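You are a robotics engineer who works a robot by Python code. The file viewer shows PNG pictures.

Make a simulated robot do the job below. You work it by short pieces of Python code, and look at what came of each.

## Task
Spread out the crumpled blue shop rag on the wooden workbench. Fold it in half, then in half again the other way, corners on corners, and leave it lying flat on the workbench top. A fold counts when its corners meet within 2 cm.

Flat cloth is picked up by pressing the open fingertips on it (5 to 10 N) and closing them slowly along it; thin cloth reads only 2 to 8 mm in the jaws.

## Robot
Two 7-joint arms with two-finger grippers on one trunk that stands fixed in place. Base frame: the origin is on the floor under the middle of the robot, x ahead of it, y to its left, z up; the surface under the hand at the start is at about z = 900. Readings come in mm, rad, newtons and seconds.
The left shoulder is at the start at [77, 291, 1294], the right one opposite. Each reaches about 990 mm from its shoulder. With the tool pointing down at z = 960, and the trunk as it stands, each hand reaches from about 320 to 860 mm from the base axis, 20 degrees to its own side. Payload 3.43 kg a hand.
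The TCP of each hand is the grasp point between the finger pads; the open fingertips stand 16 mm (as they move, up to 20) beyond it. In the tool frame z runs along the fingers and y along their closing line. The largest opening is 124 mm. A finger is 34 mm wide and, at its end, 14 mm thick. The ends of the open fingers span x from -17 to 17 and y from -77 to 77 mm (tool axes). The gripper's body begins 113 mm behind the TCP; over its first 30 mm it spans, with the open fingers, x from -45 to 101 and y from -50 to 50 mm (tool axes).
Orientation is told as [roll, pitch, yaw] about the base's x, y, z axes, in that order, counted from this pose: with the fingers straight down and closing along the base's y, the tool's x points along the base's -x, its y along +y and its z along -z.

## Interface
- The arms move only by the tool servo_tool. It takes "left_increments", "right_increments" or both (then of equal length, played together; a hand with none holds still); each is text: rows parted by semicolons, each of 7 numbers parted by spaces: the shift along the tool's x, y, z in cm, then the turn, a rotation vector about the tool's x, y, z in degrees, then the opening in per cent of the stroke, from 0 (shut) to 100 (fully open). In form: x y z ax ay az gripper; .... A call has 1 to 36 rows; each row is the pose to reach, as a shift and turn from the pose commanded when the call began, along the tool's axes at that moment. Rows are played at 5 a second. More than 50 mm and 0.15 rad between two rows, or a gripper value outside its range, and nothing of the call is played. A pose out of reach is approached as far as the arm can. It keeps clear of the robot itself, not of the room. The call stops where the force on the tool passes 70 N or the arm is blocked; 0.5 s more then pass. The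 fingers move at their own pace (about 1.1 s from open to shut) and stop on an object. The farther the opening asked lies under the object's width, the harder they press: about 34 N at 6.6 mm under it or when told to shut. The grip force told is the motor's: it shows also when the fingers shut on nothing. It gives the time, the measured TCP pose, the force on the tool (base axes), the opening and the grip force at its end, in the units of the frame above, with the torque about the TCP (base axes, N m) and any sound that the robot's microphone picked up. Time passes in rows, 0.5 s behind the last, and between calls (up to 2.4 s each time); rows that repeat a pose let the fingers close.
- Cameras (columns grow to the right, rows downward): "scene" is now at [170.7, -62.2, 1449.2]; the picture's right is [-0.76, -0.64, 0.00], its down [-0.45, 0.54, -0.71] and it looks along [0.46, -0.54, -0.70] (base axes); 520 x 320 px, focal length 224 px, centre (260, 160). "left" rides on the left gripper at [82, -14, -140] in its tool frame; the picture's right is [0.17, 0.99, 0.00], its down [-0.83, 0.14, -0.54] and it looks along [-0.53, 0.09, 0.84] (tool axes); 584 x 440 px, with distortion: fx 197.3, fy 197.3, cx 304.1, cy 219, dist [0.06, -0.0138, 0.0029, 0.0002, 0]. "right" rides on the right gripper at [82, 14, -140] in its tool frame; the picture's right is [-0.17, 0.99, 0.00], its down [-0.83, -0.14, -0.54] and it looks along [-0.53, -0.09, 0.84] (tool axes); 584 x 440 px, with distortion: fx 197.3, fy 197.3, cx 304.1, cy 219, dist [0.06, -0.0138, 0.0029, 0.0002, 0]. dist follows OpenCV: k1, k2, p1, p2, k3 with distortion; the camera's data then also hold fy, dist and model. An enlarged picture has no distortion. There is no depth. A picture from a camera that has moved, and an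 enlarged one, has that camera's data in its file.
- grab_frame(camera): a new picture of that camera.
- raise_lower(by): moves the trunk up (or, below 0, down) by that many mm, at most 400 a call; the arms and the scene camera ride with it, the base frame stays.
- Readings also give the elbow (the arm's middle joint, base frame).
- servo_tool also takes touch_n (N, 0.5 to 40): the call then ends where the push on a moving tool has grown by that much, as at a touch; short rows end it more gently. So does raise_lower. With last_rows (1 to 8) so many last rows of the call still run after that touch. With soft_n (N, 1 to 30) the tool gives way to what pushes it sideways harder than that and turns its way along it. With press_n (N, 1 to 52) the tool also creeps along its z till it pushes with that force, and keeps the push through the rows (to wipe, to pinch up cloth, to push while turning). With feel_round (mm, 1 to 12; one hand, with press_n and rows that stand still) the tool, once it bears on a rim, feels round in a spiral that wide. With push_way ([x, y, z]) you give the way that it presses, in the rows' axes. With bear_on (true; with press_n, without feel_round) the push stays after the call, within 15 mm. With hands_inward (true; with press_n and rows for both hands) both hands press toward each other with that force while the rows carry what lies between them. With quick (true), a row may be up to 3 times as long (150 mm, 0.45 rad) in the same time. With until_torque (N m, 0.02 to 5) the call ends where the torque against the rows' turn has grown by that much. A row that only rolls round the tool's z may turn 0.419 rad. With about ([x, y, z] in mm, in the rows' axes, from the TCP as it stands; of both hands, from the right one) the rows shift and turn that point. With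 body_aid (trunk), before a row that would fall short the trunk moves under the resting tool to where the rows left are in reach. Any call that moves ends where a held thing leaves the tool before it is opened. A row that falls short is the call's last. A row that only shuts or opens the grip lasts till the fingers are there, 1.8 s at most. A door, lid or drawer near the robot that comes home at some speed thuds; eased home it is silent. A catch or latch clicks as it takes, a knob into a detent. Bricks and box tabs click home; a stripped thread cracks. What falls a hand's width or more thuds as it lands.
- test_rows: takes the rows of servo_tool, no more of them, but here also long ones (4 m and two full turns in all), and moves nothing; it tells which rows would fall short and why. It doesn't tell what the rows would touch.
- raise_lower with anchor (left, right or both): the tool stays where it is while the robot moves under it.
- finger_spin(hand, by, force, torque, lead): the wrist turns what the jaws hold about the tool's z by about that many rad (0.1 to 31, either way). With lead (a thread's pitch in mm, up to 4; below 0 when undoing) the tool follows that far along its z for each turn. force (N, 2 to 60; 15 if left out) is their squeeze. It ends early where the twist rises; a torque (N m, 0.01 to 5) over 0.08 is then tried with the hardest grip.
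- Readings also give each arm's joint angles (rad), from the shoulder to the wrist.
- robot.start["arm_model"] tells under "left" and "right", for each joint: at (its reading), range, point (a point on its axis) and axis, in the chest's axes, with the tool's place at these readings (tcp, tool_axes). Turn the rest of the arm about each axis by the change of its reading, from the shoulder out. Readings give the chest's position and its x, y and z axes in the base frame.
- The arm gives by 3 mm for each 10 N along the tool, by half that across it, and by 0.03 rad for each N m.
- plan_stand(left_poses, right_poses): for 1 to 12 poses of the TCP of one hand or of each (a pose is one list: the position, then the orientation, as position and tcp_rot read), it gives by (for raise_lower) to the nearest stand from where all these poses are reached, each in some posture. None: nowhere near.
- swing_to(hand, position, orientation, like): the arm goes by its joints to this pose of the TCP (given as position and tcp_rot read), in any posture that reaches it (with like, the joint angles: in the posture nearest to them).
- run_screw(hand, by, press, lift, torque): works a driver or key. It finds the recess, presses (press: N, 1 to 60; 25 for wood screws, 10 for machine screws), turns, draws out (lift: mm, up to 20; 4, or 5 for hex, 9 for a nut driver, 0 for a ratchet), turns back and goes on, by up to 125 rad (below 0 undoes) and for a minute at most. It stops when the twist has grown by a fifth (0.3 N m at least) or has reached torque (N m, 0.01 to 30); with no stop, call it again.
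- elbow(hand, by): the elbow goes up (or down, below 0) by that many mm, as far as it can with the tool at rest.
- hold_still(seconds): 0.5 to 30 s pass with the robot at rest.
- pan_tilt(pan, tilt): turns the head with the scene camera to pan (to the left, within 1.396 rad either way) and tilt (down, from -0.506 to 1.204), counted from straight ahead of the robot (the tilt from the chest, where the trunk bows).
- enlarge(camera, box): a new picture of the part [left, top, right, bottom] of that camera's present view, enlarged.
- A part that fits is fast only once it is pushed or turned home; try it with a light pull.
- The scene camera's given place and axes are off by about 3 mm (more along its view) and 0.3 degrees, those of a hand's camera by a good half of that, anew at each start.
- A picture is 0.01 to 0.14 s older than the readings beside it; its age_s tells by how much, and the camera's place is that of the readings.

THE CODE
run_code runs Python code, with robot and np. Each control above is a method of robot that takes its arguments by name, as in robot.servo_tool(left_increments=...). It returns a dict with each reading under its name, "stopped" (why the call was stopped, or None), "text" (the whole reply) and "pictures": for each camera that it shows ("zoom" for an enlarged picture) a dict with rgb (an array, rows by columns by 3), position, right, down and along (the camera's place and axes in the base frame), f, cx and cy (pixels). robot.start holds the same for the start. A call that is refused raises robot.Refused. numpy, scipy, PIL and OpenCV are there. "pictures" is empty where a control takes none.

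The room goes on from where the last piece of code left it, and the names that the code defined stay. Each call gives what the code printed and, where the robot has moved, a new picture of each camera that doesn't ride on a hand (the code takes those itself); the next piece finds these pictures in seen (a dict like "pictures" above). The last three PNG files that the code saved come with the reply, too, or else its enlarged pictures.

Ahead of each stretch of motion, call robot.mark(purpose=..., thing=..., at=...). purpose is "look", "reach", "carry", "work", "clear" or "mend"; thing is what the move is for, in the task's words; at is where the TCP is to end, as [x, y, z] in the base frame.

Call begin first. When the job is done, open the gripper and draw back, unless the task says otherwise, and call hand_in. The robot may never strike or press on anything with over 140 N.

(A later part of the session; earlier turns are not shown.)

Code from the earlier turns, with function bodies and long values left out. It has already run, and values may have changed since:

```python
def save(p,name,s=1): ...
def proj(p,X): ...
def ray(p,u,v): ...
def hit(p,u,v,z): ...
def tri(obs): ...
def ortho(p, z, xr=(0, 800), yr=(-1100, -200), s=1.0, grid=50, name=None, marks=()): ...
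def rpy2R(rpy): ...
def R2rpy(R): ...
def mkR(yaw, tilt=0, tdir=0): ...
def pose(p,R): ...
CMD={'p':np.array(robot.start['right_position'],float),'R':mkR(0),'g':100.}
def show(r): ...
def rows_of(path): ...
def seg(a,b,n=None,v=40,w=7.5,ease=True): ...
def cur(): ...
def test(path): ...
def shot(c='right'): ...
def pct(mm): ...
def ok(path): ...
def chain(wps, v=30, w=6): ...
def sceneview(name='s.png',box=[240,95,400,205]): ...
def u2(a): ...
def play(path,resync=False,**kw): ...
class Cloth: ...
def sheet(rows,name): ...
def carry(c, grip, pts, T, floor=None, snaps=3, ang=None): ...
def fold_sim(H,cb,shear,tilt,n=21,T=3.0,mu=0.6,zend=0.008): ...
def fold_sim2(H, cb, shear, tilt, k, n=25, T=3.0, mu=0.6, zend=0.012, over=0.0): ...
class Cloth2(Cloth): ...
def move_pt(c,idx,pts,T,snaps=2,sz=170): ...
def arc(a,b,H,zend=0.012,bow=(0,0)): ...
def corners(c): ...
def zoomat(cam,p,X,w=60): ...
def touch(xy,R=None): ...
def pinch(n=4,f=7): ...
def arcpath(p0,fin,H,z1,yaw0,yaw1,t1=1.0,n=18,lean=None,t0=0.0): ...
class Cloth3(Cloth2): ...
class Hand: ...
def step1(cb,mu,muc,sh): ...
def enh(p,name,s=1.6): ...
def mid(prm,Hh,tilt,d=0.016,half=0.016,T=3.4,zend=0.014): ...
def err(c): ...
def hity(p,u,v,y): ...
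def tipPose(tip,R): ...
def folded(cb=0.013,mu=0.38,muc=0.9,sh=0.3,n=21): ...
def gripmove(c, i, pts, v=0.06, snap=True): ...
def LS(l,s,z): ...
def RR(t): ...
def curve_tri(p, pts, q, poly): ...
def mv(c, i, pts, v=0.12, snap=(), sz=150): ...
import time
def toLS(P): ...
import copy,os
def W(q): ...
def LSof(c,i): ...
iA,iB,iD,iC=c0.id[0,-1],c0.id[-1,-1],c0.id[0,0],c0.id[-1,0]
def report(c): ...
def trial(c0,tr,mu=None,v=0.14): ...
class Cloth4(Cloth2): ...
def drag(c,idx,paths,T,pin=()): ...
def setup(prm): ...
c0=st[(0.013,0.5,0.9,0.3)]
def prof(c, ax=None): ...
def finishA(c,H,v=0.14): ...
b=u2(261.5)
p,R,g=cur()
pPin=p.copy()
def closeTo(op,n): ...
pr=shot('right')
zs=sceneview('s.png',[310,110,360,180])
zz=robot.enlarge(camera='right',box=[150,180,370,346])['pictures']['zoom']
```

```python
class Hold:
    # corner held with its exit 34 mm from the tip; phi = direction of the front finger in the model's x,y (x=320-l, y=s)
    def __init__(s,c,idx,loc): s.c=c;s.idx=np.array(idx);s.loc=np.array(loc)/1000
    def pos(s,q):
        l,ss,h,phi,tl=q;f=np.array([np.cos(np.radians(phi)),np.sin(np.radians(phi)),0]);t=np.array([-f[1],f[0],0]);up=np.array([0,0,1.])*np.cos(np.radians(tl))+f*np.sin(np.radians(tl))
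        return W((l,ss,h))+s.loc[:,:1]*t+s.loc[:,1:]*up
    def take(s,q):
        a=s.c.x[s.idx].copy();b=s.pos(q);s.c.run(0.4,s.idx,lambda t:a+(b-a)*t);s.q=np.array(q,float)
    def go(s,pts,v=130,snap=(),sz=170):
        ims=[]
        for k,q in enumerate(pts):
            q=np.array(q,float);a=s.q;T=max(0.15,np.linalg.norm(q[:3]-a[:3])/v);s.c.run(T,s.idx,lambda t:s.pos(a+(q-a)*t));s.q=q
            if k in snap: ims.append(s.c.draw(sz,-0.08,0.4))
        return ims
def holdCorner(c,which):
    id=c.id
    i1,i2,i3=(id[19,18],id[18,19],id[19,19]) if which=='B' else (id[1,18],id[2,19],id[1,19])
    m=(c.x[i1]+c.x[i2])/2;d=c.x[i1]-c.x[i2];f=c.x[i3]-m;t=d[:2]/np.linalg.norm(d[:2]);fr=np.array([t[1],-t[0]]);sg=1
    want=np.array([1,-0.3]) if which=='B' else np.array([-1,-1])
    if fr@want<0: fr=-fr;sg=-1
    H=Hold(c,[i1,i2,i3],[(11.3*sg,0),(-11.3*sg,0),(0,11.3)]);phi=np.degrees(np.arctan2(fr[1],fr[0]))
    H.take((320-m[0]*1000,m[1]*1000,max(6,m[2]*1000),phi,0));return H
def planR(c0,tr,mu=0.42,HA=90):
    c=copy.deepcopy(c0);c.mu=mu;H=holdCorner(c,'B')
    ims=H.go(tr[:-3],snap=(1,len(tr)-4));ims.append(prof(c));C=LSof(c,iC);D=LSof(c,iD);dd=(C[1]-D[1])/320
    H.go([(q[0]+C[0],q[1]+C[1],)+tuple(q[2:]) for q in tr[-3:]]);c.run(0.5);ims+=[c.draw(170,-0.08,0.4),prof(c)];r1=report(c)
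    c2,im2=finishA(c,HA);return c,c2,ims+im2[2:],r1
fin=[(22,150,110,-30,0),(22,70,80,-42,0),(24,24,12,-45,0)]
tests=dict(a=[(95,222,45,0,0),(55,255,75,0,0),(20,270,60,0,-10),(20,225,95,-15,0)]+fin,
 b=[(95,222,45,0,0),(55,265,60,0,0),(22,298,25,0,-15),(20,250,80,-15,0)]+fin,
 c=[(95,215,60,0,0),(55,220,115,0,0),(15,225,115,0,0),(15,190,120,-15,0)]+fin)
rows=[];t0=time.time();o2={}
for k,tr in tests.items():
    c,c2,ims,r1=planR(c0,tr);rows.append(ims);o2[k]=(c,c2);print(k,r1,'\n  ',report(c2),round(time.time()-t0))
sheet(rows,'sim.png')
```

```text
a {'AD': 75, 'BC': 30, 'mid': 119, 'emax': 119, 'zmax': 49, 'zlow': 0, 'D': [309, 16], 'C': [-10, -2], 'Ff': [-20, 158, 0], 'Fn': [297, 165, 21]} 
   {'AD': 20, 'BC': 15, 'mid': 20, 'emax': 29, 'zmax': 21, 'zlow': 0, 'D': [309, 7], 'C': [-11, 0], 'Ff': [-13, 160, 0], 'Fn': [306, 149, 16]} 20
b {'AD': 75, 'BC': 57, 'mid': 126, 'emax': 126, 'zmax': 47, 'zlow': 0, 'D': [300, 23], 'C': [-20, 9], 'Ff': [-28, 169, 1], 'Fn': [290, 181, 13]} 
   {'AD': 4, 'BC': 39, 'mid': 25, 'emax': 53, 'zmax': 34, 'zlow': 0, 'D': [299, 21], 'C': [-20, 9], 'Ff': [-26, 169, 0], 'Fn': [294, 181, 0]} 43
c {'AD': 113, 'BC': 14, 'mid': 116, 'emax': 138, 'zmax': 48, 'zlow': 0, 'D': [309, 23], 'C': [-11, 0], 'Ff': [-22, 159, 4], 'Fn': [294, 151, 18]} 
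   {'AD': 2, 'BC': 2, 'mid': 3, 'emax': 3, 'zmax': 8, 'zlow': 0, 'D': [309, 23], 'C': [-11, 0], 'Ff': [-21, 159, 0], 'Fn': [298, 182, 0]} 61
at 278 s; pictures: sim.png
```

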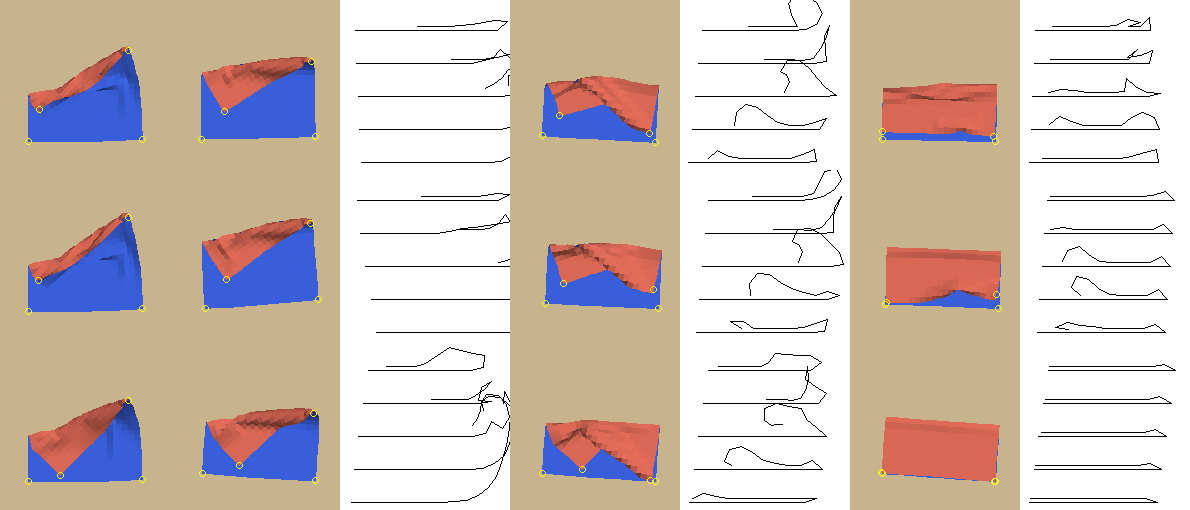

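```python
def vary(c0,cb,mu,muc,sh):
    c=copy.deepcopy(c0);f=(cb/0.013)**3;c.kb*=f;c.KT=c.KT*f;c.mu=mu;c.muc=muc;k0=c.k[0];c.k[840:]=k0*sh/2;return c
def score(c):
    X=c.x.reshape(21,21,3)*1000
    e=np.linalg.norm(X[:,-1,:2]-X[:,0,:2],axis=1);w=np.linalg.norm(X[:,10,:2]-X[:,0,:2],axis=1)
    return [int(e[0]),int(e[-1]),int(e.max()),int(w.min()),int(X[...,2].max())]
def stepB(c,tr):
    c=copy.deepcopy(c);H=holdCorner(c,'B');H.go(tr[:-3],v=170);C=LSof(c,iC)
    H.go([(q[0]+C[0],q[1]+C[1],)+tuple(q[2:]) for q in tr[-3:-1]],v=170);C=LSof(c,iC);q=tr[-1]
    H.go([(q[0]+C[0],q[1]+C[1],)+tuple(q[2:])]);c.run(0.4);return c
def stepA(c,Hh,sb):
    c=copy.deepcopy(c);H=holdCorner(c,'A');d=LSof(c,iD);q=H.q;ph=-135 if q[3]<0 else 225
    H.go([(q[0]+8,q[1]+8,Hh*0.5,q[3],0),(d[0]-40,d[1]+sb,Hh,ph,0),(d[0]-24,d[1]+30+sb*0.3,Hh*0.6,ph,0),(d[0]-24,d[1]+24,12,ph,0)],v=170);c.run(0.5);return c
fin2=[(5,140,115,-30,0),(5,60,75,-42,0),(24,24,12,-45,0)]
VB=dict(c=tests['c'],d=[(95,212,70,0,0),(60,205,130,0,0),(15,200,135,0,0),(15,175,130,-15,0)]+fin,
 e=[(95,215,60,0,0),(55,220,115,0,0),(15,225,115,0,0),(0,190,120,-15,0)]+fin2)
PR=[(0.013,0.4,0.9,0.3),(0.015,0.5,0.9,0.2),(0.012,0.5,0.7,0.15)]
rows=[];t0=time.time();o3={}
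for k,tr in VB.items():
    row=[]
    for prm in PR:
        c=stepB(vary(c0,*prm),tr);o3[k,prm]=c;row.append(c.draw(130,-0.08,0.4));sc=[score(c)]
        for Hh,sb in [(70,45),(115,70)]:
            c2=stepA(c,Hh,sb);row.append(c2.draw(130,-0.08,0.4));sc.append(score(c2))
        print(k,prm,sc,round(time.time()-t0))
    rows.append(row)
sheet(rows,'sim.png')
```

```text
c (0.013, 0.4, 0.9, 0.3) [[109, 12, 133, 125, 48], [4, 15, 33, 159, 29], [8, 26, 26, 146, 23]] 27
c (0.015, 0.5, 0.9, 0.2) [[132, 16, 150, 122, 43], [3, 5, 5, 159, 10], [14, 13, 20, 138, 22]] 53
c (0.012, 0.5, 0.7, 0.15) [[131, 31, 147, 119, 43], [11, 33, 56, 134, 34], [12, 28, 28, 133, 22]] 74
d (0.013, 0.4, 0.9, 0.3) [[124, 12, 137, 117, 43], [11, 3, 11, 130, 19], [10, 16, 21, 156, 19]] 95
d (0.015, 0.5, 0.9, 0.2) [[132, 13, 144, 116, 43], [5, 4, 5, 159, 10], [14, 13, 19, 136, 22]] 120
d (0.012, 0.5, 0.7, 0.15) [[137, 11, 147, 113, 40], [11, 3, 11, 130, 19], [10, 18, 21, 132, 21]] 144
e (0.013, 0.4, 0.9, 0.3) [[118, 14, 136, 121, 45], [7, 13, 30, 159, 26], [9, 25, 28, 151, 20]] 166
e (0.015, 0.5, 0.9, 0.2) [[147, 10, 152, 107, 43], [6, 4, 6, 159, 11], [15, 19, 23, 153, 17]] 194
e (0.012, 0.5, 0.7, 0.15) [[141, 10, 150, 112, 42], [6, 4, 6, 159, 10], [14, 22, 28, 135, 22]] 229
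at 278 s; pictures: sim.png
```

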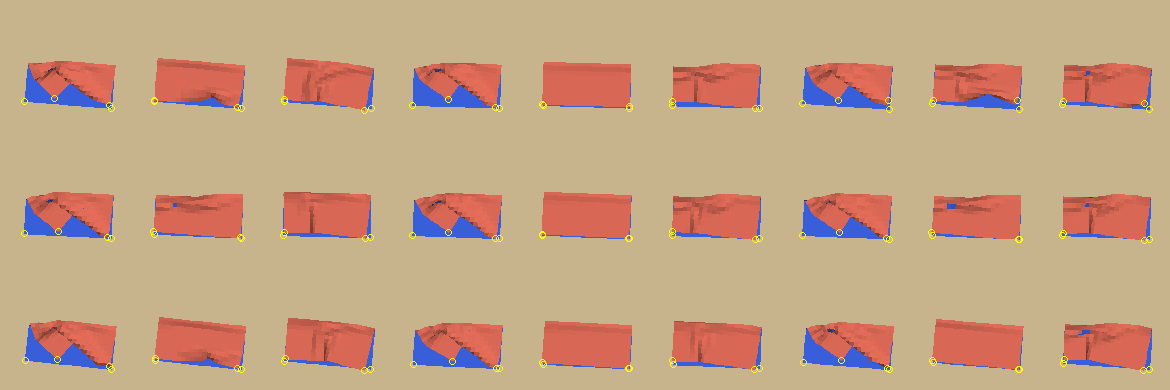

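```python
robot.mark(purpose='work',thing='blue shop rag: pinch far corner B',at=[465.,-795.,945.])
q=pPin.copy();q[:2]-=b*23.5
path=seg(cur(),(q,R,0),n=8,ease=False)+[(q,R,0)]*2
q2=q+np.r_[-b*3,22]
path+=seg((q,R,0),(q2,R,0),n=3)
r=play(path)
pr=shot('right');save(pr,'r.png',2)
zz=zoomat('right',pr,q2-[0,0,15],w=130);save(zz,'z.png',1.5)
z=sceneview('s.png',[300,100,360,150])
```

```text
t 280.5 pos [464.7, -793.2, 949.5] rot [ 1.000e-01 -1.000e-01  1.716e+02] F [0.6, 0.3, -0.7] open 4.4 grip 11.0 stopped None
  q [-0.393, 2.208, -0.223, 1.192, -0.469, 0.738, -1.089] elbow [269.6, -604.7, 1412.5] chest [60.1, -0.3, 1302.4]
   ["right joints allow a turn about the tool's z of: [4.712, -3.142]"]
at 281 s; pictures: scene, r.png, z.png, s.png
```

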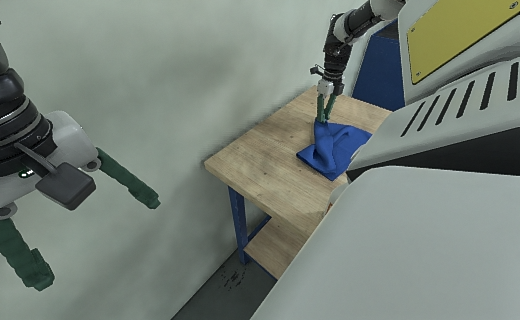

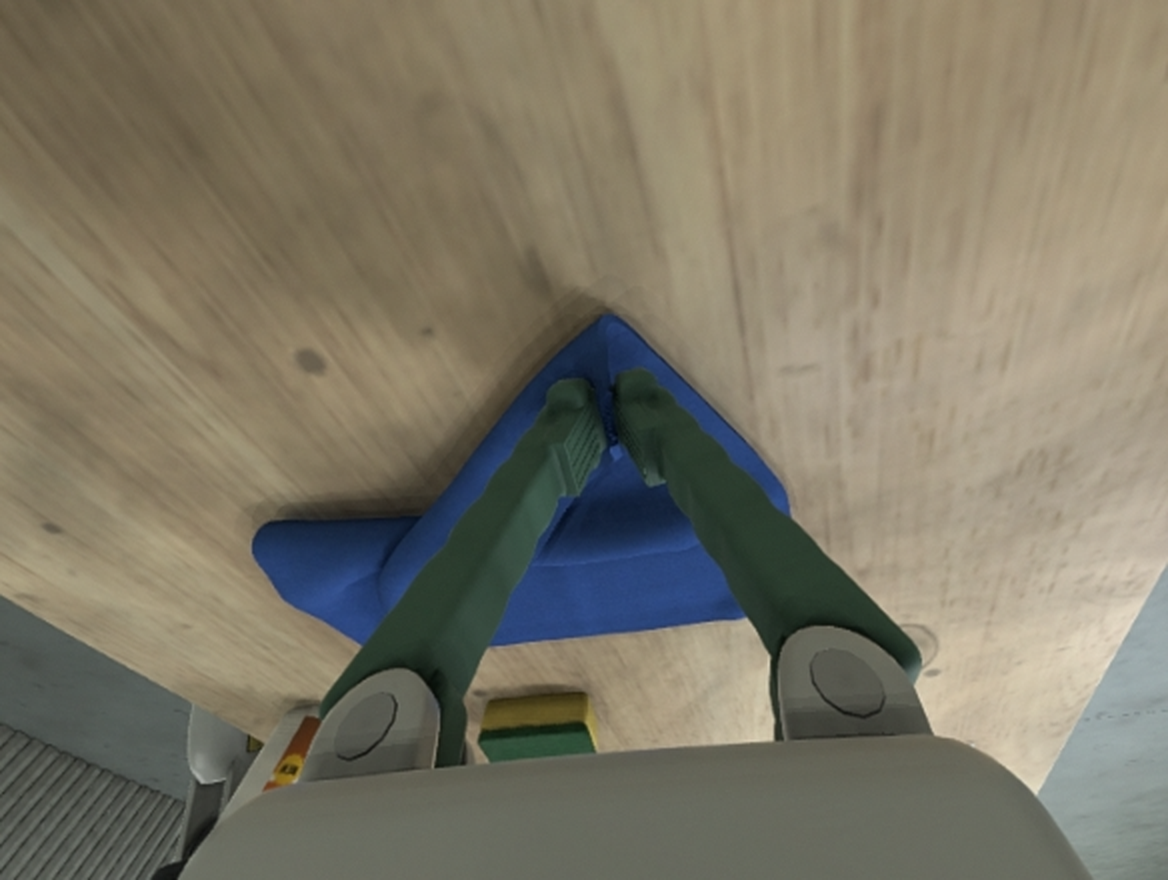

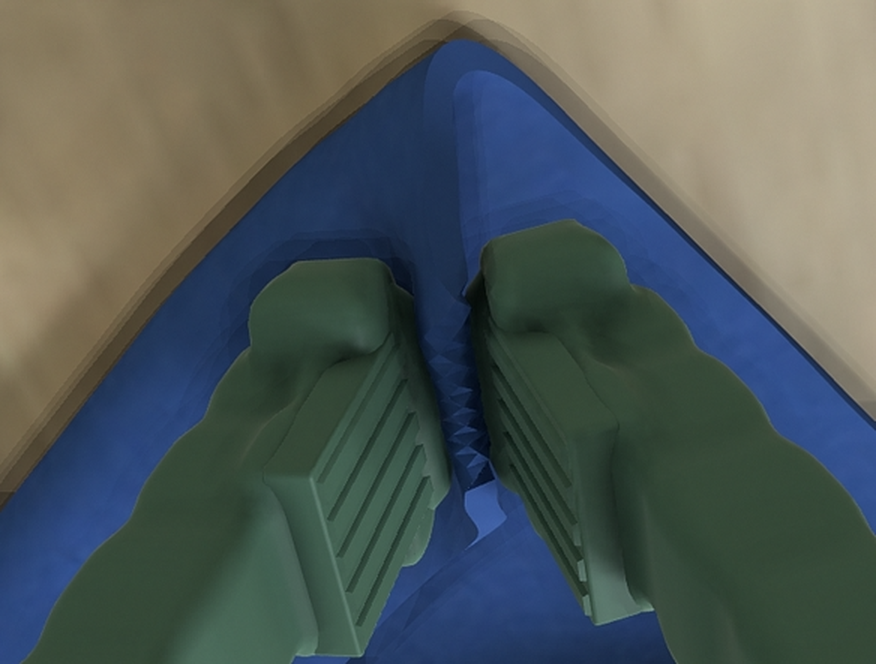

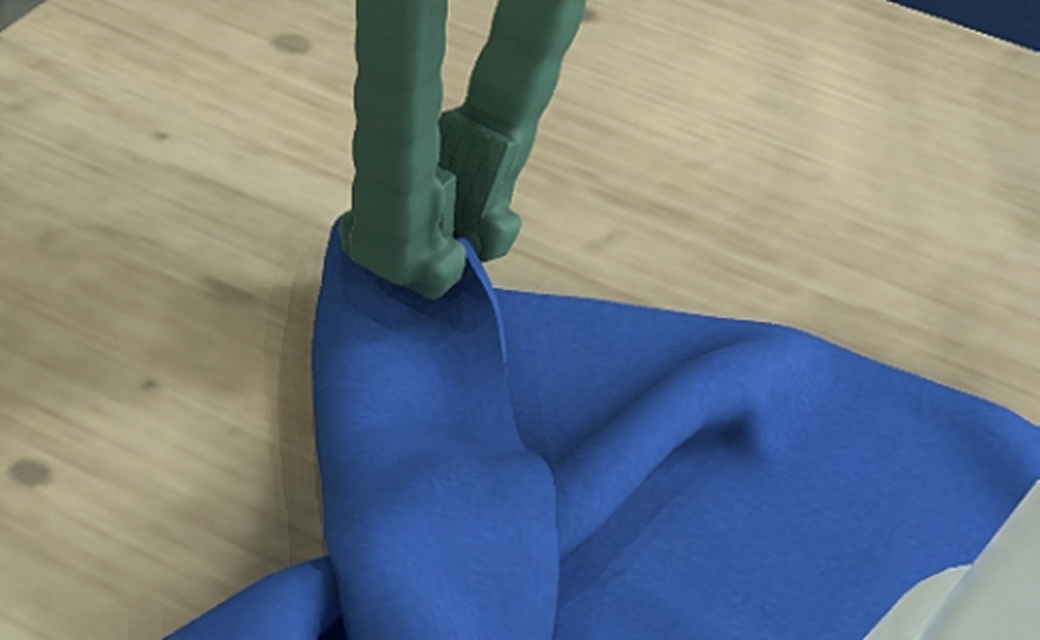

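```python
w=[tipPose(LS(92,215,968),mkR(171,2,-52)),tipPose(LS(52,222,1015),mkR(170,6,-52)),tipPose(LS(12,228,1018),mkR(168,10,-52))]
path=chain(w,v=20,w=4);print(len(path));test(path)
robot.mark(purpose='work',thing='blue shop rag: draw the far corner up and out to smooth the lower layer',at=[float(v) for v in w[-1][0]])
r=play(path)
pr=shot('right');save(pr,'r.png',2)
z=sceneview('s.png',[285,95,385,185])
ortho(z,903,xr=(200,650),yr=(-950,-500),s=2,name='o.png')
```

```text
9
TEST every row is in reach
t 282.9 pos [467.8, -891.0, 1038.8] rot [  6.4   7.7 168.4] F [0.5, 0.2, -0.1] open 4.4 grip 10.4 stopped None
  q [-0.264, 2.196, -0.351, 1.004, -0.464, 0.798, -1.145] elbow [245.2, -613.3, 1432.4] chest [60.2, -0.3, 1302.4]
   ["right joints allow a turn about the tool's z of: [5.061, -3.665]"]
at 283 s; pictures: scene, r.png, s.png, o.png
```

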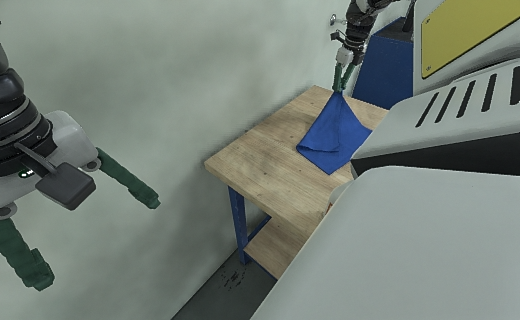

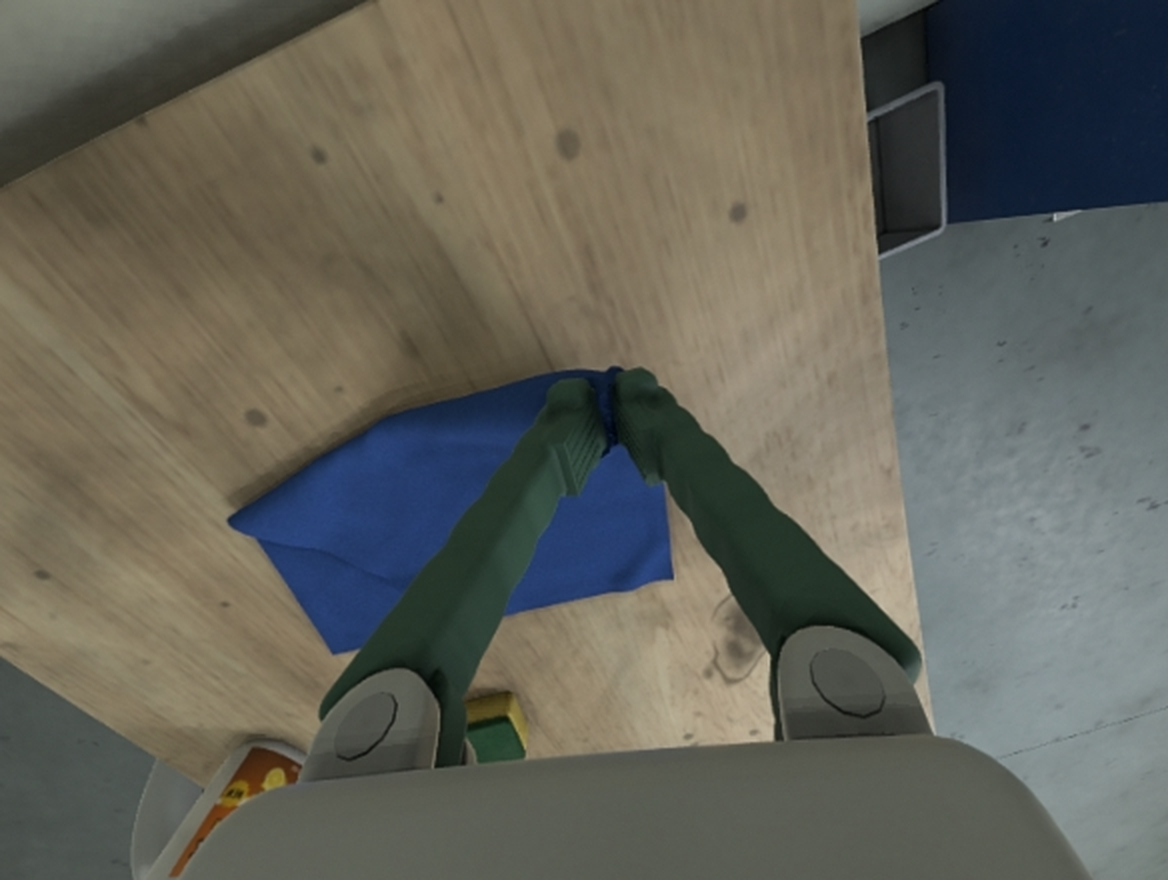

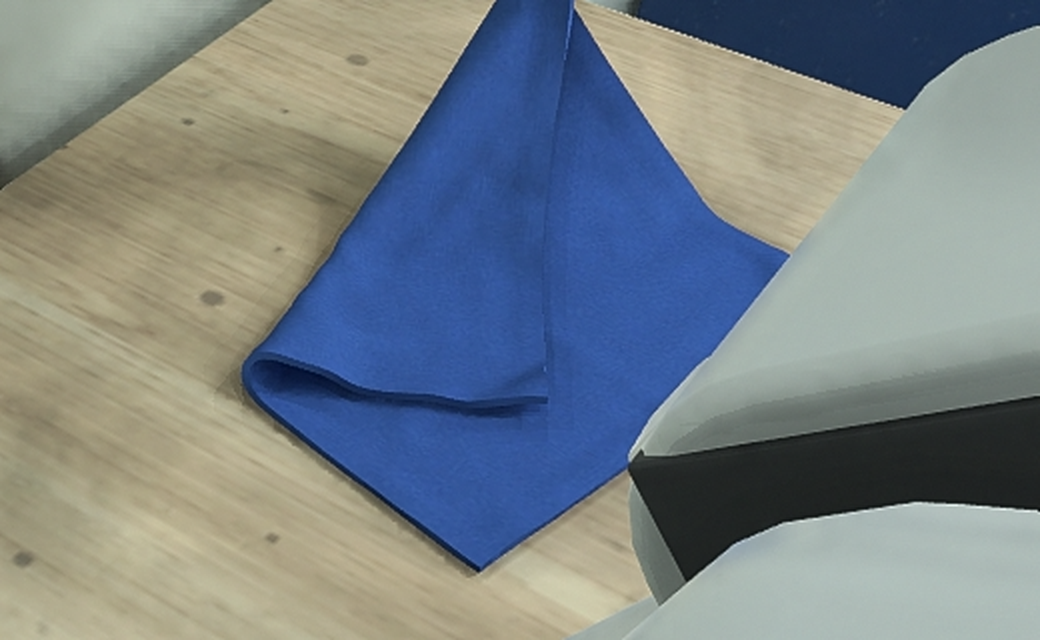

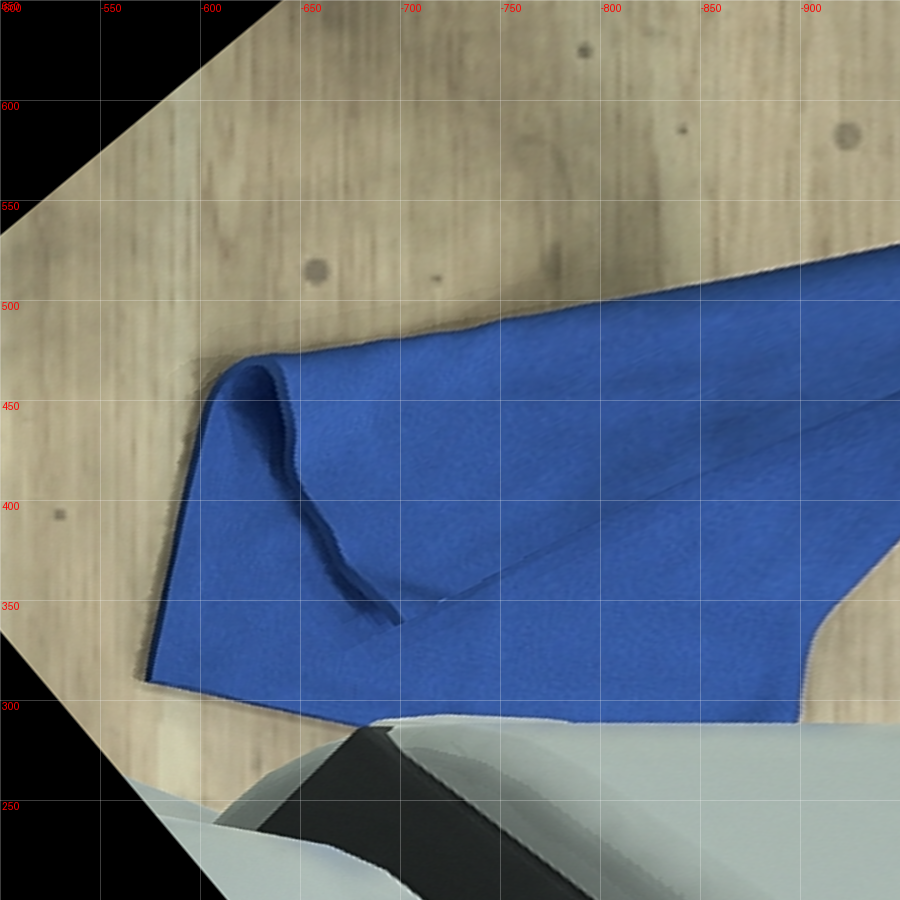

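```python
zC=zoomat('right',pr,(250,-890,903),w=110);save(zC,'z.png',1.5)
zD=zoomat('right',pr,(330,-620,903),w=150);save(zD,'z2.png',1.5)
ortho(pr,903,xr=(200,650),yr=(-950,-500),s=2,name='o.png')
pS1,zS1=pr,z
```

```text
at 283 s; pictures: z.png, z2.png, o.png
```

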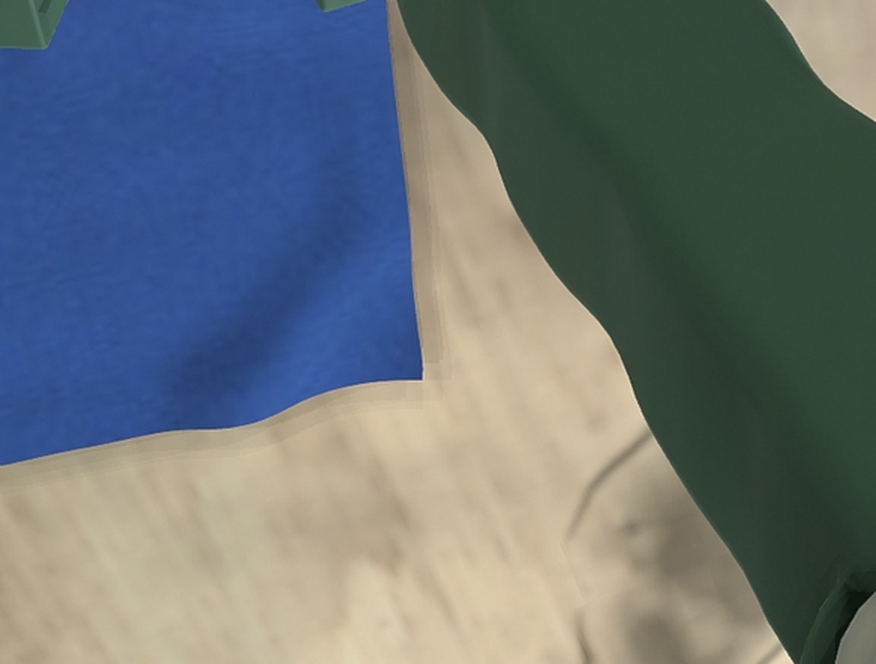

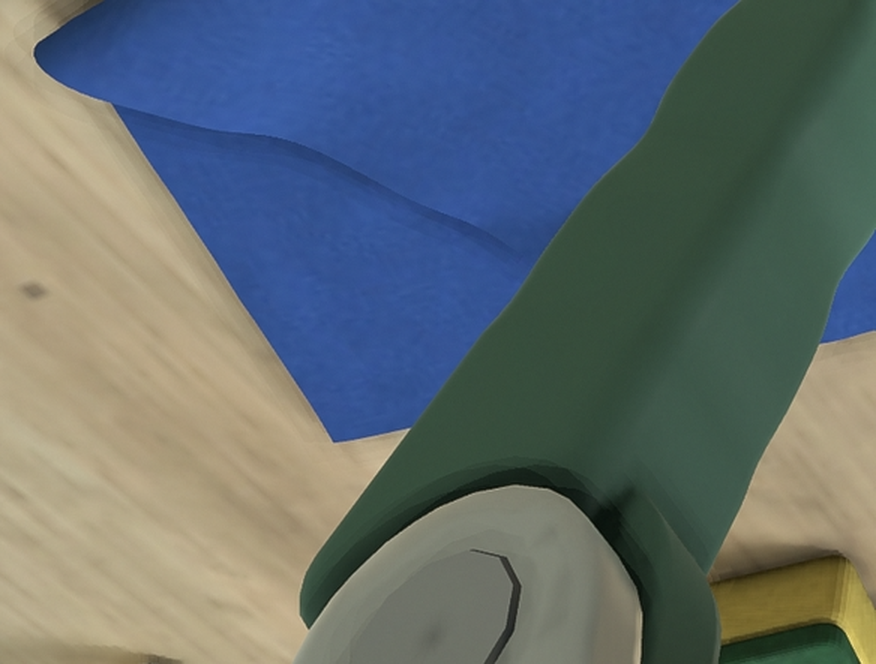

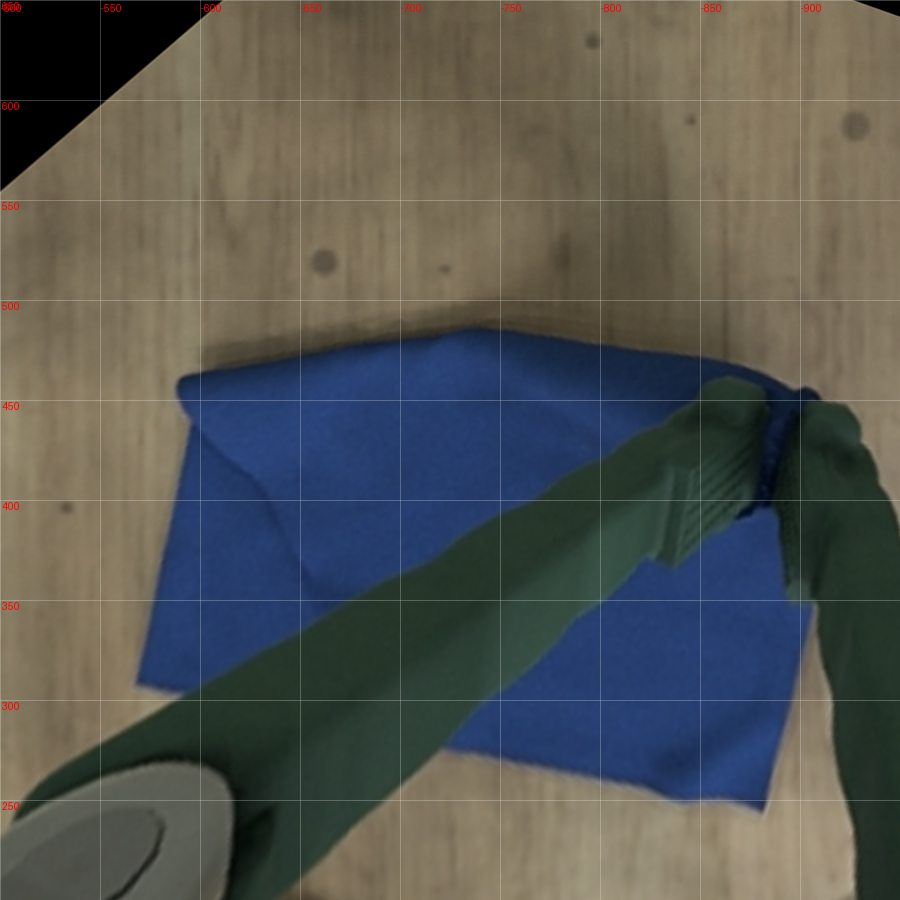

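```python
Cm=hit(zC,422/1.5,380/1.5,904.5);Dm=hit(zD,334/1.5,442/1.5,904.5);print(Cm,Dm,np.linalg.norm(Cm-Dm))
Em=hit(zD,113/1.5,104/1.5,904.5);E2=hit(zC,388/1.5,0,904.5);print(np.degrees(np.arctan2(*(Em-Dm)[1::-1])),np.degrees(np.arctan2(*(E2-Cm)[1::-1])),np.degrees(np.arctan2(*(Dm-Cm)[1::-1]))-90)
az=-11.7;Cc=Dm[:2]-320*u2(az+90);print(Cc,toLS(Cm))
Am=hit(zS1,547/2,398/2,918)+[1,4,0];print('A',Am,toLS(Am))
tipnow=CMD['p']+20*CMD['R'][:,2];print('tip',toLS(tipnow),tipnow[2]-903)
def diag(prm,Aat,Bq):
    c=Cloth4(n=21,L=0.32,c=prm[0],mu=prm[1],muc=prm[2],shear=prm[3])
    a0=np.array([0,0.32]);a1=np.array([320-Aat[0],Aat[1]])/1000;n=(a0-a1)/np.linalg.norm(a0-a1);m=(a0+a1)/2
    d=(c.uv-m)@n;r=0.008;a=-np.pi*r/2;b_=np.pi*r/2
    y=np.where(d<a,d,np.where(d>b_,-d,a+r*np.sin((d-a)/r)));z_=np.where(d<a,0,np.where(d>b_,2*r,r-r*np.cos((d-a)/r)))
    c.x[:,:2]=c.uv+(y-d)[:,None]*n;c.x[:,2]=z_
    pin=[int(i) for i in c.id[:,:3].ravel()];i=c.id[19,19]
    drag(c,[i],[[(Bq[0],Bq[1]+35,Bq[2]*0.6),Bq]],1.0,pin);drag(c,[i],[[Bq]],0.6,pin);return c
Bq=tuple(toLS(tipnow))+(tipnow[2]-903+2,)
PR=[(0.013,0.42,0.9,0.3),(0.015,0.5,0.9,0.2),(0.012,0.45,0.7,0.15),(0.017,0.4,0.9,0.3)]
S0={prm:diag(prm,(212,62),Bq) for prm in PR}
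for c in S0.values(): print(LSof(c,iA),[LSof(c,c.id[-1,j]).tolist() for j in (4,6,8)],c.x[:21,2].max())
sheet([[c.draw(200,-0.08,0.4) for c in S0.values()]],'sim.png')
```

```text
[ 243.44914574 -881.87280507  904.5       ] [ 307.92109539 -569.54021539  904.5       ] 318.9173542813525
-12.175995632224701 -14.161767928651562 -11.663228245203086
[ 243.02916087 -882.89151479] [1.1 0.2]
A [ 334.60401787 -679.50233554  918.        ] [217.7  48.4]
tip [ 34.3 226.7] 114.99999999999977
[220  66   4] [[0, 64, 0], [0, 96, 0], [0, 128, 0]] 0.022052874170469562
[218  64   4] [[0, 64, 0], [0, 96, 0], [0, 128, 0]] 0.020986985103730278
[218  63   4] [[0, 64, 0], [0, 96, 0], [0, 128, 0]] 0.02005193585435987
[222  68   4] [[0, 64, 0], [0, 96, 0], [0, 128, 0]] 0.022645902666080565
at 283 s; pictures: sim.png
```

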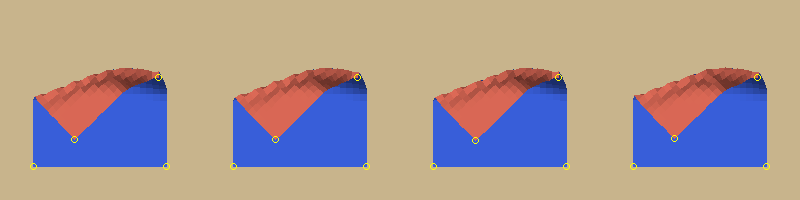

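```python
HB={}
for prm,c in S0.items():
    H=holdCorner(c,'B');H.go([(38,222,112,0,0)]);c.run(0.3,H.idx,lambda t:H.pos(H.q));HB[prm]=H
    print(LSof(c,iA),LSof(c,iC),LSof(c,iD),[LSof(c,c.id[-1,j]).tolist() for j in (6,8)])
def stepB2(prm,tr):
    H=copy.deepcopy(HB[prm]);c=H.c;H.go(tr[:-1],v=170);C=LSof(c,iC);q=tr[-1]
    H.go([(q[0]+C[0],q[1]+C[1],)+tuple(q[2:])]);c.run(0.4);return c
VB=dict(hi=[(22,150,115,-25,0),(22,70,80,-42,0),(24,24,12,-45,0)],
 lo=[(22,170,80,-25,0),(22,80,55,-42,0),(24,24,12,-45,0)],
 out=[(0,165,100,-25,0),(-15,75,65,-42,0),(24,24,12,-45,0)],
 inn=[(45,160,100,-25,0),(45,70,70,-42,0),(24,24,12,-45,0)])
rows=[];t0=time.time();o4={}
for k,tr in VB.items():
    row=[]
    for prm in PR:
        c=stepB2(prm,tr);o4[k,prm]=c;row.append(c.draw(130,-0.08,0.4));sc=[score(c)]
        for Hh,sb in [(70,55)]:
            c2=stepA(c,Hh,sb);row.append(c2.draw(130,-0.08,0.4));sc.append(score(c2))
        print(k,prm,sc,round(time.time()-t0))
    rows.append(row)
sheet(rows,'sim.png')
```

```text
[225  65   4] [0 0 0] [320   0   0] [[0, 96, 0], [0, 128, 4]]
[219  63   4] [0 0 0] [320   0   0] [[0, 96, 0], [0, 128, 3]]
[218  62   4] [0 0 0] [320   0   0] [[0, 96, 0], [0, 128, 2]]
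[229  66   4] [0 0 0] [320   0   0] [[0, 96, 0], [0, 128, 4]]
hi (0.013, 0.42, 0.9, 0.3) [[121, 8, 149, 151, 44], [3, 9, 34, 159, 30]] 14
hi (0.015, 0.5, 0.9, 0.2) [[123, 13, 151, 149, 44], [3, 9, 29, 159, 26]] 24
hi (0.012, 0.45, 0.7, 0.15) [[126, 17, 153, 148, 42], [2, 6, 27, 159, 19]] 35
hi (0.017, 0.4, 0.9, 0.3) [[116, 8, 144, 152, 48], [4, 8, 9, 159, 13]] 44
lo (0.013, 0.42, 0.9, 0.3) [[105, 29, 142, 152, 48], [3, 36, 55, 159, 34]] 55
lo (0.015, 0.5, 0.9, 0.2) [[114, 9, 148, 155, 44], [3, 8, 29, 159, 19]] 65
lo (0.012, 0.45, 0.7, 0.15) [[119, 9, 150, 152, 41], [2, 16, 48, 159, 34]] 74
lo (0.017, 0.4, 0.9, 0.3) [[105, 11, 144, 157, 48], [2, 11, 11, 159, 14]] 83
out (0.013, 0.42, 0.9, 0.3) [[116, 44, 148, 152, 46], [4, 48, 49, 159, 35]] 93
out (0.015, 0.5, 0.9, 0.2) [[119, 31, 152, 119, 36], [3, 53, 53, 156, 35]] 104
out (0.012, 0.45, 0.7, 0.15) [[125, 9, 157, 141, 42], [4, 11, 28, 159, 19]] 114
out (0.017, 0.4, 0.9, 0.3) [[114, 32, 145, 155, 49], [10, 36, 37, 159, 19]] 125
inn (0.013, 0.42, 0.9, 0.3) [[100, 15, 138, 151, 48], [2, 18, 50, 159, 35]] 136
inn (0.015, 0.5, 0.9, 0.2) [[116, 11, 148, 156, 43], [3, 9, 29, 159, 25]] 148
inn (0.012, 0.45, 0.7, 0.15) [[119, 11, 151, 154, 40], [1, 7, 27, 159, 19]] 161
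inn (0.017, 0.4, 0.9, 0.3) [[101, 10, 140, 155, 48], [2, 7, 7, 159, 13]] 175
at 283 s; pictures: sim.png
```

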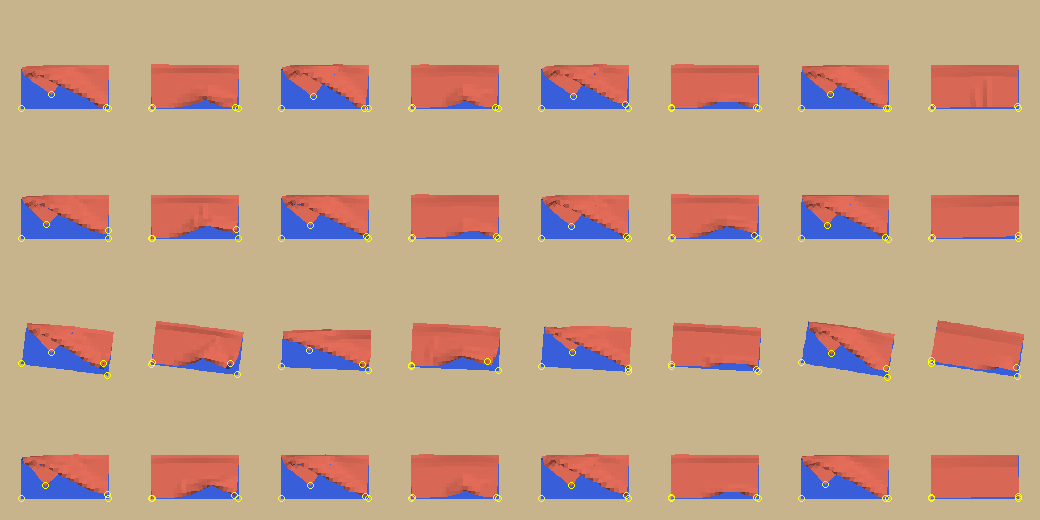

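```python
w=[tipPose(LS(24,150,1017),mkR(148,5,-52)),tipPose(LS(20,70,984),mkR(131,1,-52)),tipPose(LS(18,24,930),mkR(124))]
path=chain(w,v=22,w=5);print(len(path));test(path)
robot.mark(purpose='work',thing='blue shop rag: first fold, far corner onto corner',at=[float(v) for v in w[-1][0]])
r=play(path)
pr=shot('right');save(pr,'r.png',2)
z=sceneview('s.png',[290,100,390,190])
ortho(pr,903,xr=(200,650),yr=(-950,-500),s=2,name='o.png')
```

```text
13
TEST every row is in reach
t 286.0 pos [268.3, -869.3, 949.2] rot [-1.000e-01  3.000e-01  1.241e+02] F [0.1, 0.4, -0.2] open 4.4 grip 10.2 stopped None
  q [0.393, 1.941, -0.796, 1.285, -0.773, 0.581, -0.773] elbow [110.6, -658.0, 1408.9] chest [60.7, -1.0, 1301.1]
   ["right joints allow a turn about the tool's z of: [4.189, -3.665]"]
at 286 s; pictures: scene, r.png, s.png, o.png
```

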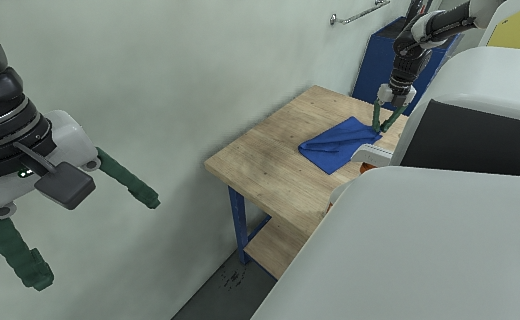

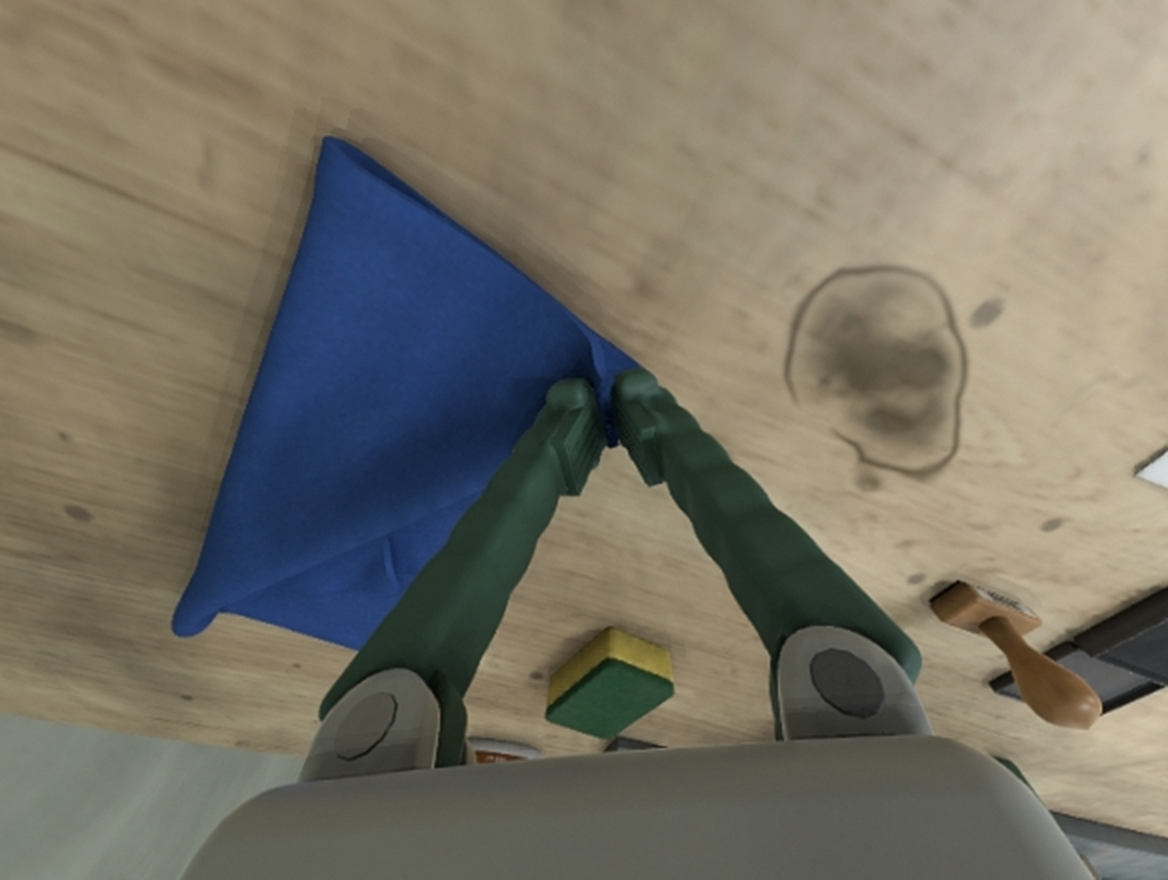

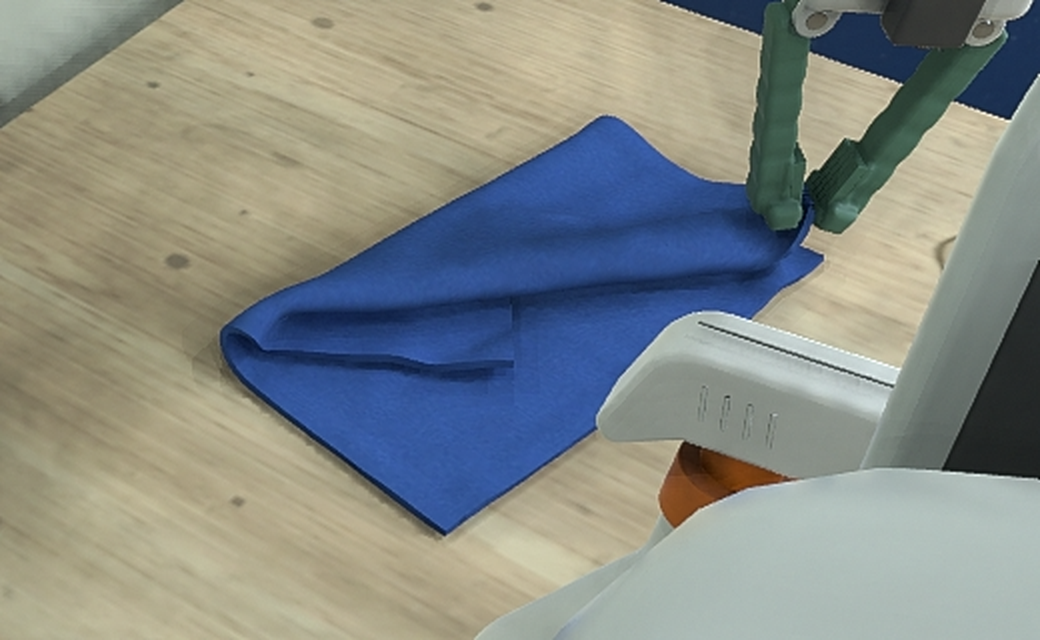

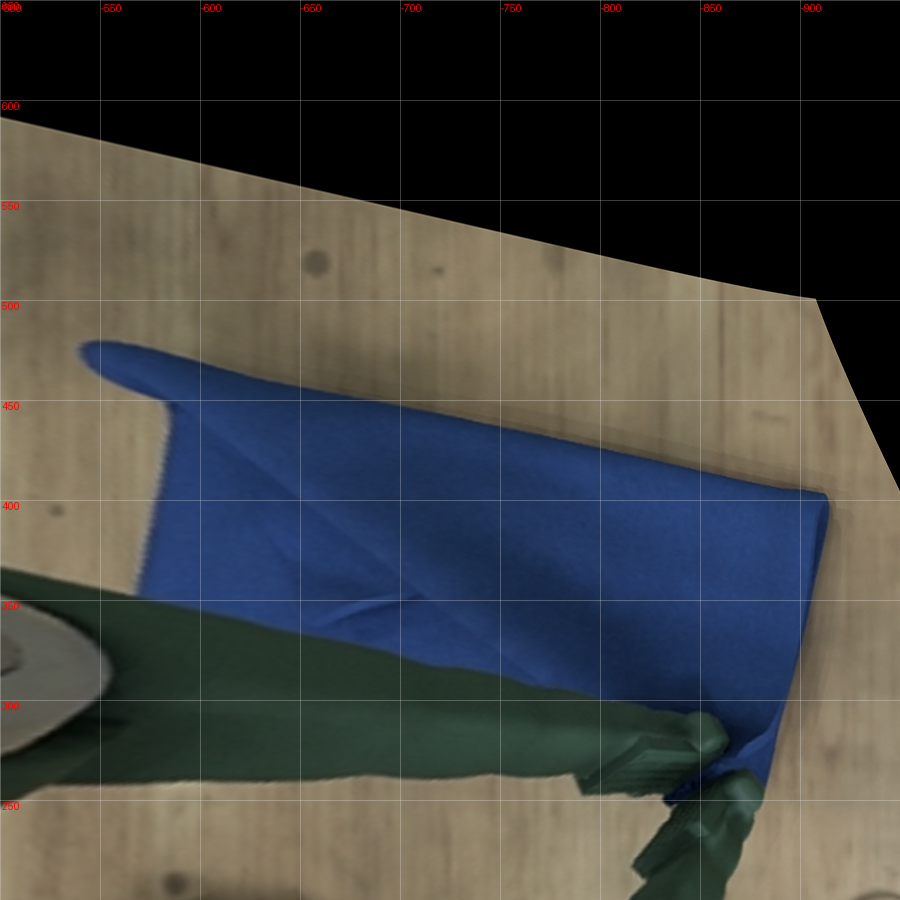

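```python
w1=tipPose(LS(17,18,917),mkR(124))
robot.mark(purpose='work',thing='blue shop rag: lay the far corner down',at=[float(v) for v in w1[0]])
w2=(w1[0]+np.r_[u2(214)*10,0],w1[1],pct(44))
path=seg(cur(),w1,n=3)+seg(w1,w2,n=4,ease=False)+[w2]
r=play(path)
pr=shot('right')
z=sceneview('s.png',[340,110,390,160])
zz=zoomat('right',pr,(262,-872,908),w=140);save(zz,'z.png',1.5)
```

```text
t 288.1 pos [253.9, -874.1, 938.3] rot [0.000e+00 1.000e-01 1.242e+02] F [0.3, 0.1, -0.3] open 44.5 grip 0.1 stopped None
  q [0.422, 1.925, -0.859, 1.276, -0.74, 0.579, -0.784] elbow [99.6, -661.3, 1402.6] chest [60.7, -0.9, 1301.1]
   ["right joints allow a turn about the tool's z of: [4.189, -3.665]"]
at 288 s; pictures: scene, s.png, z.png
```

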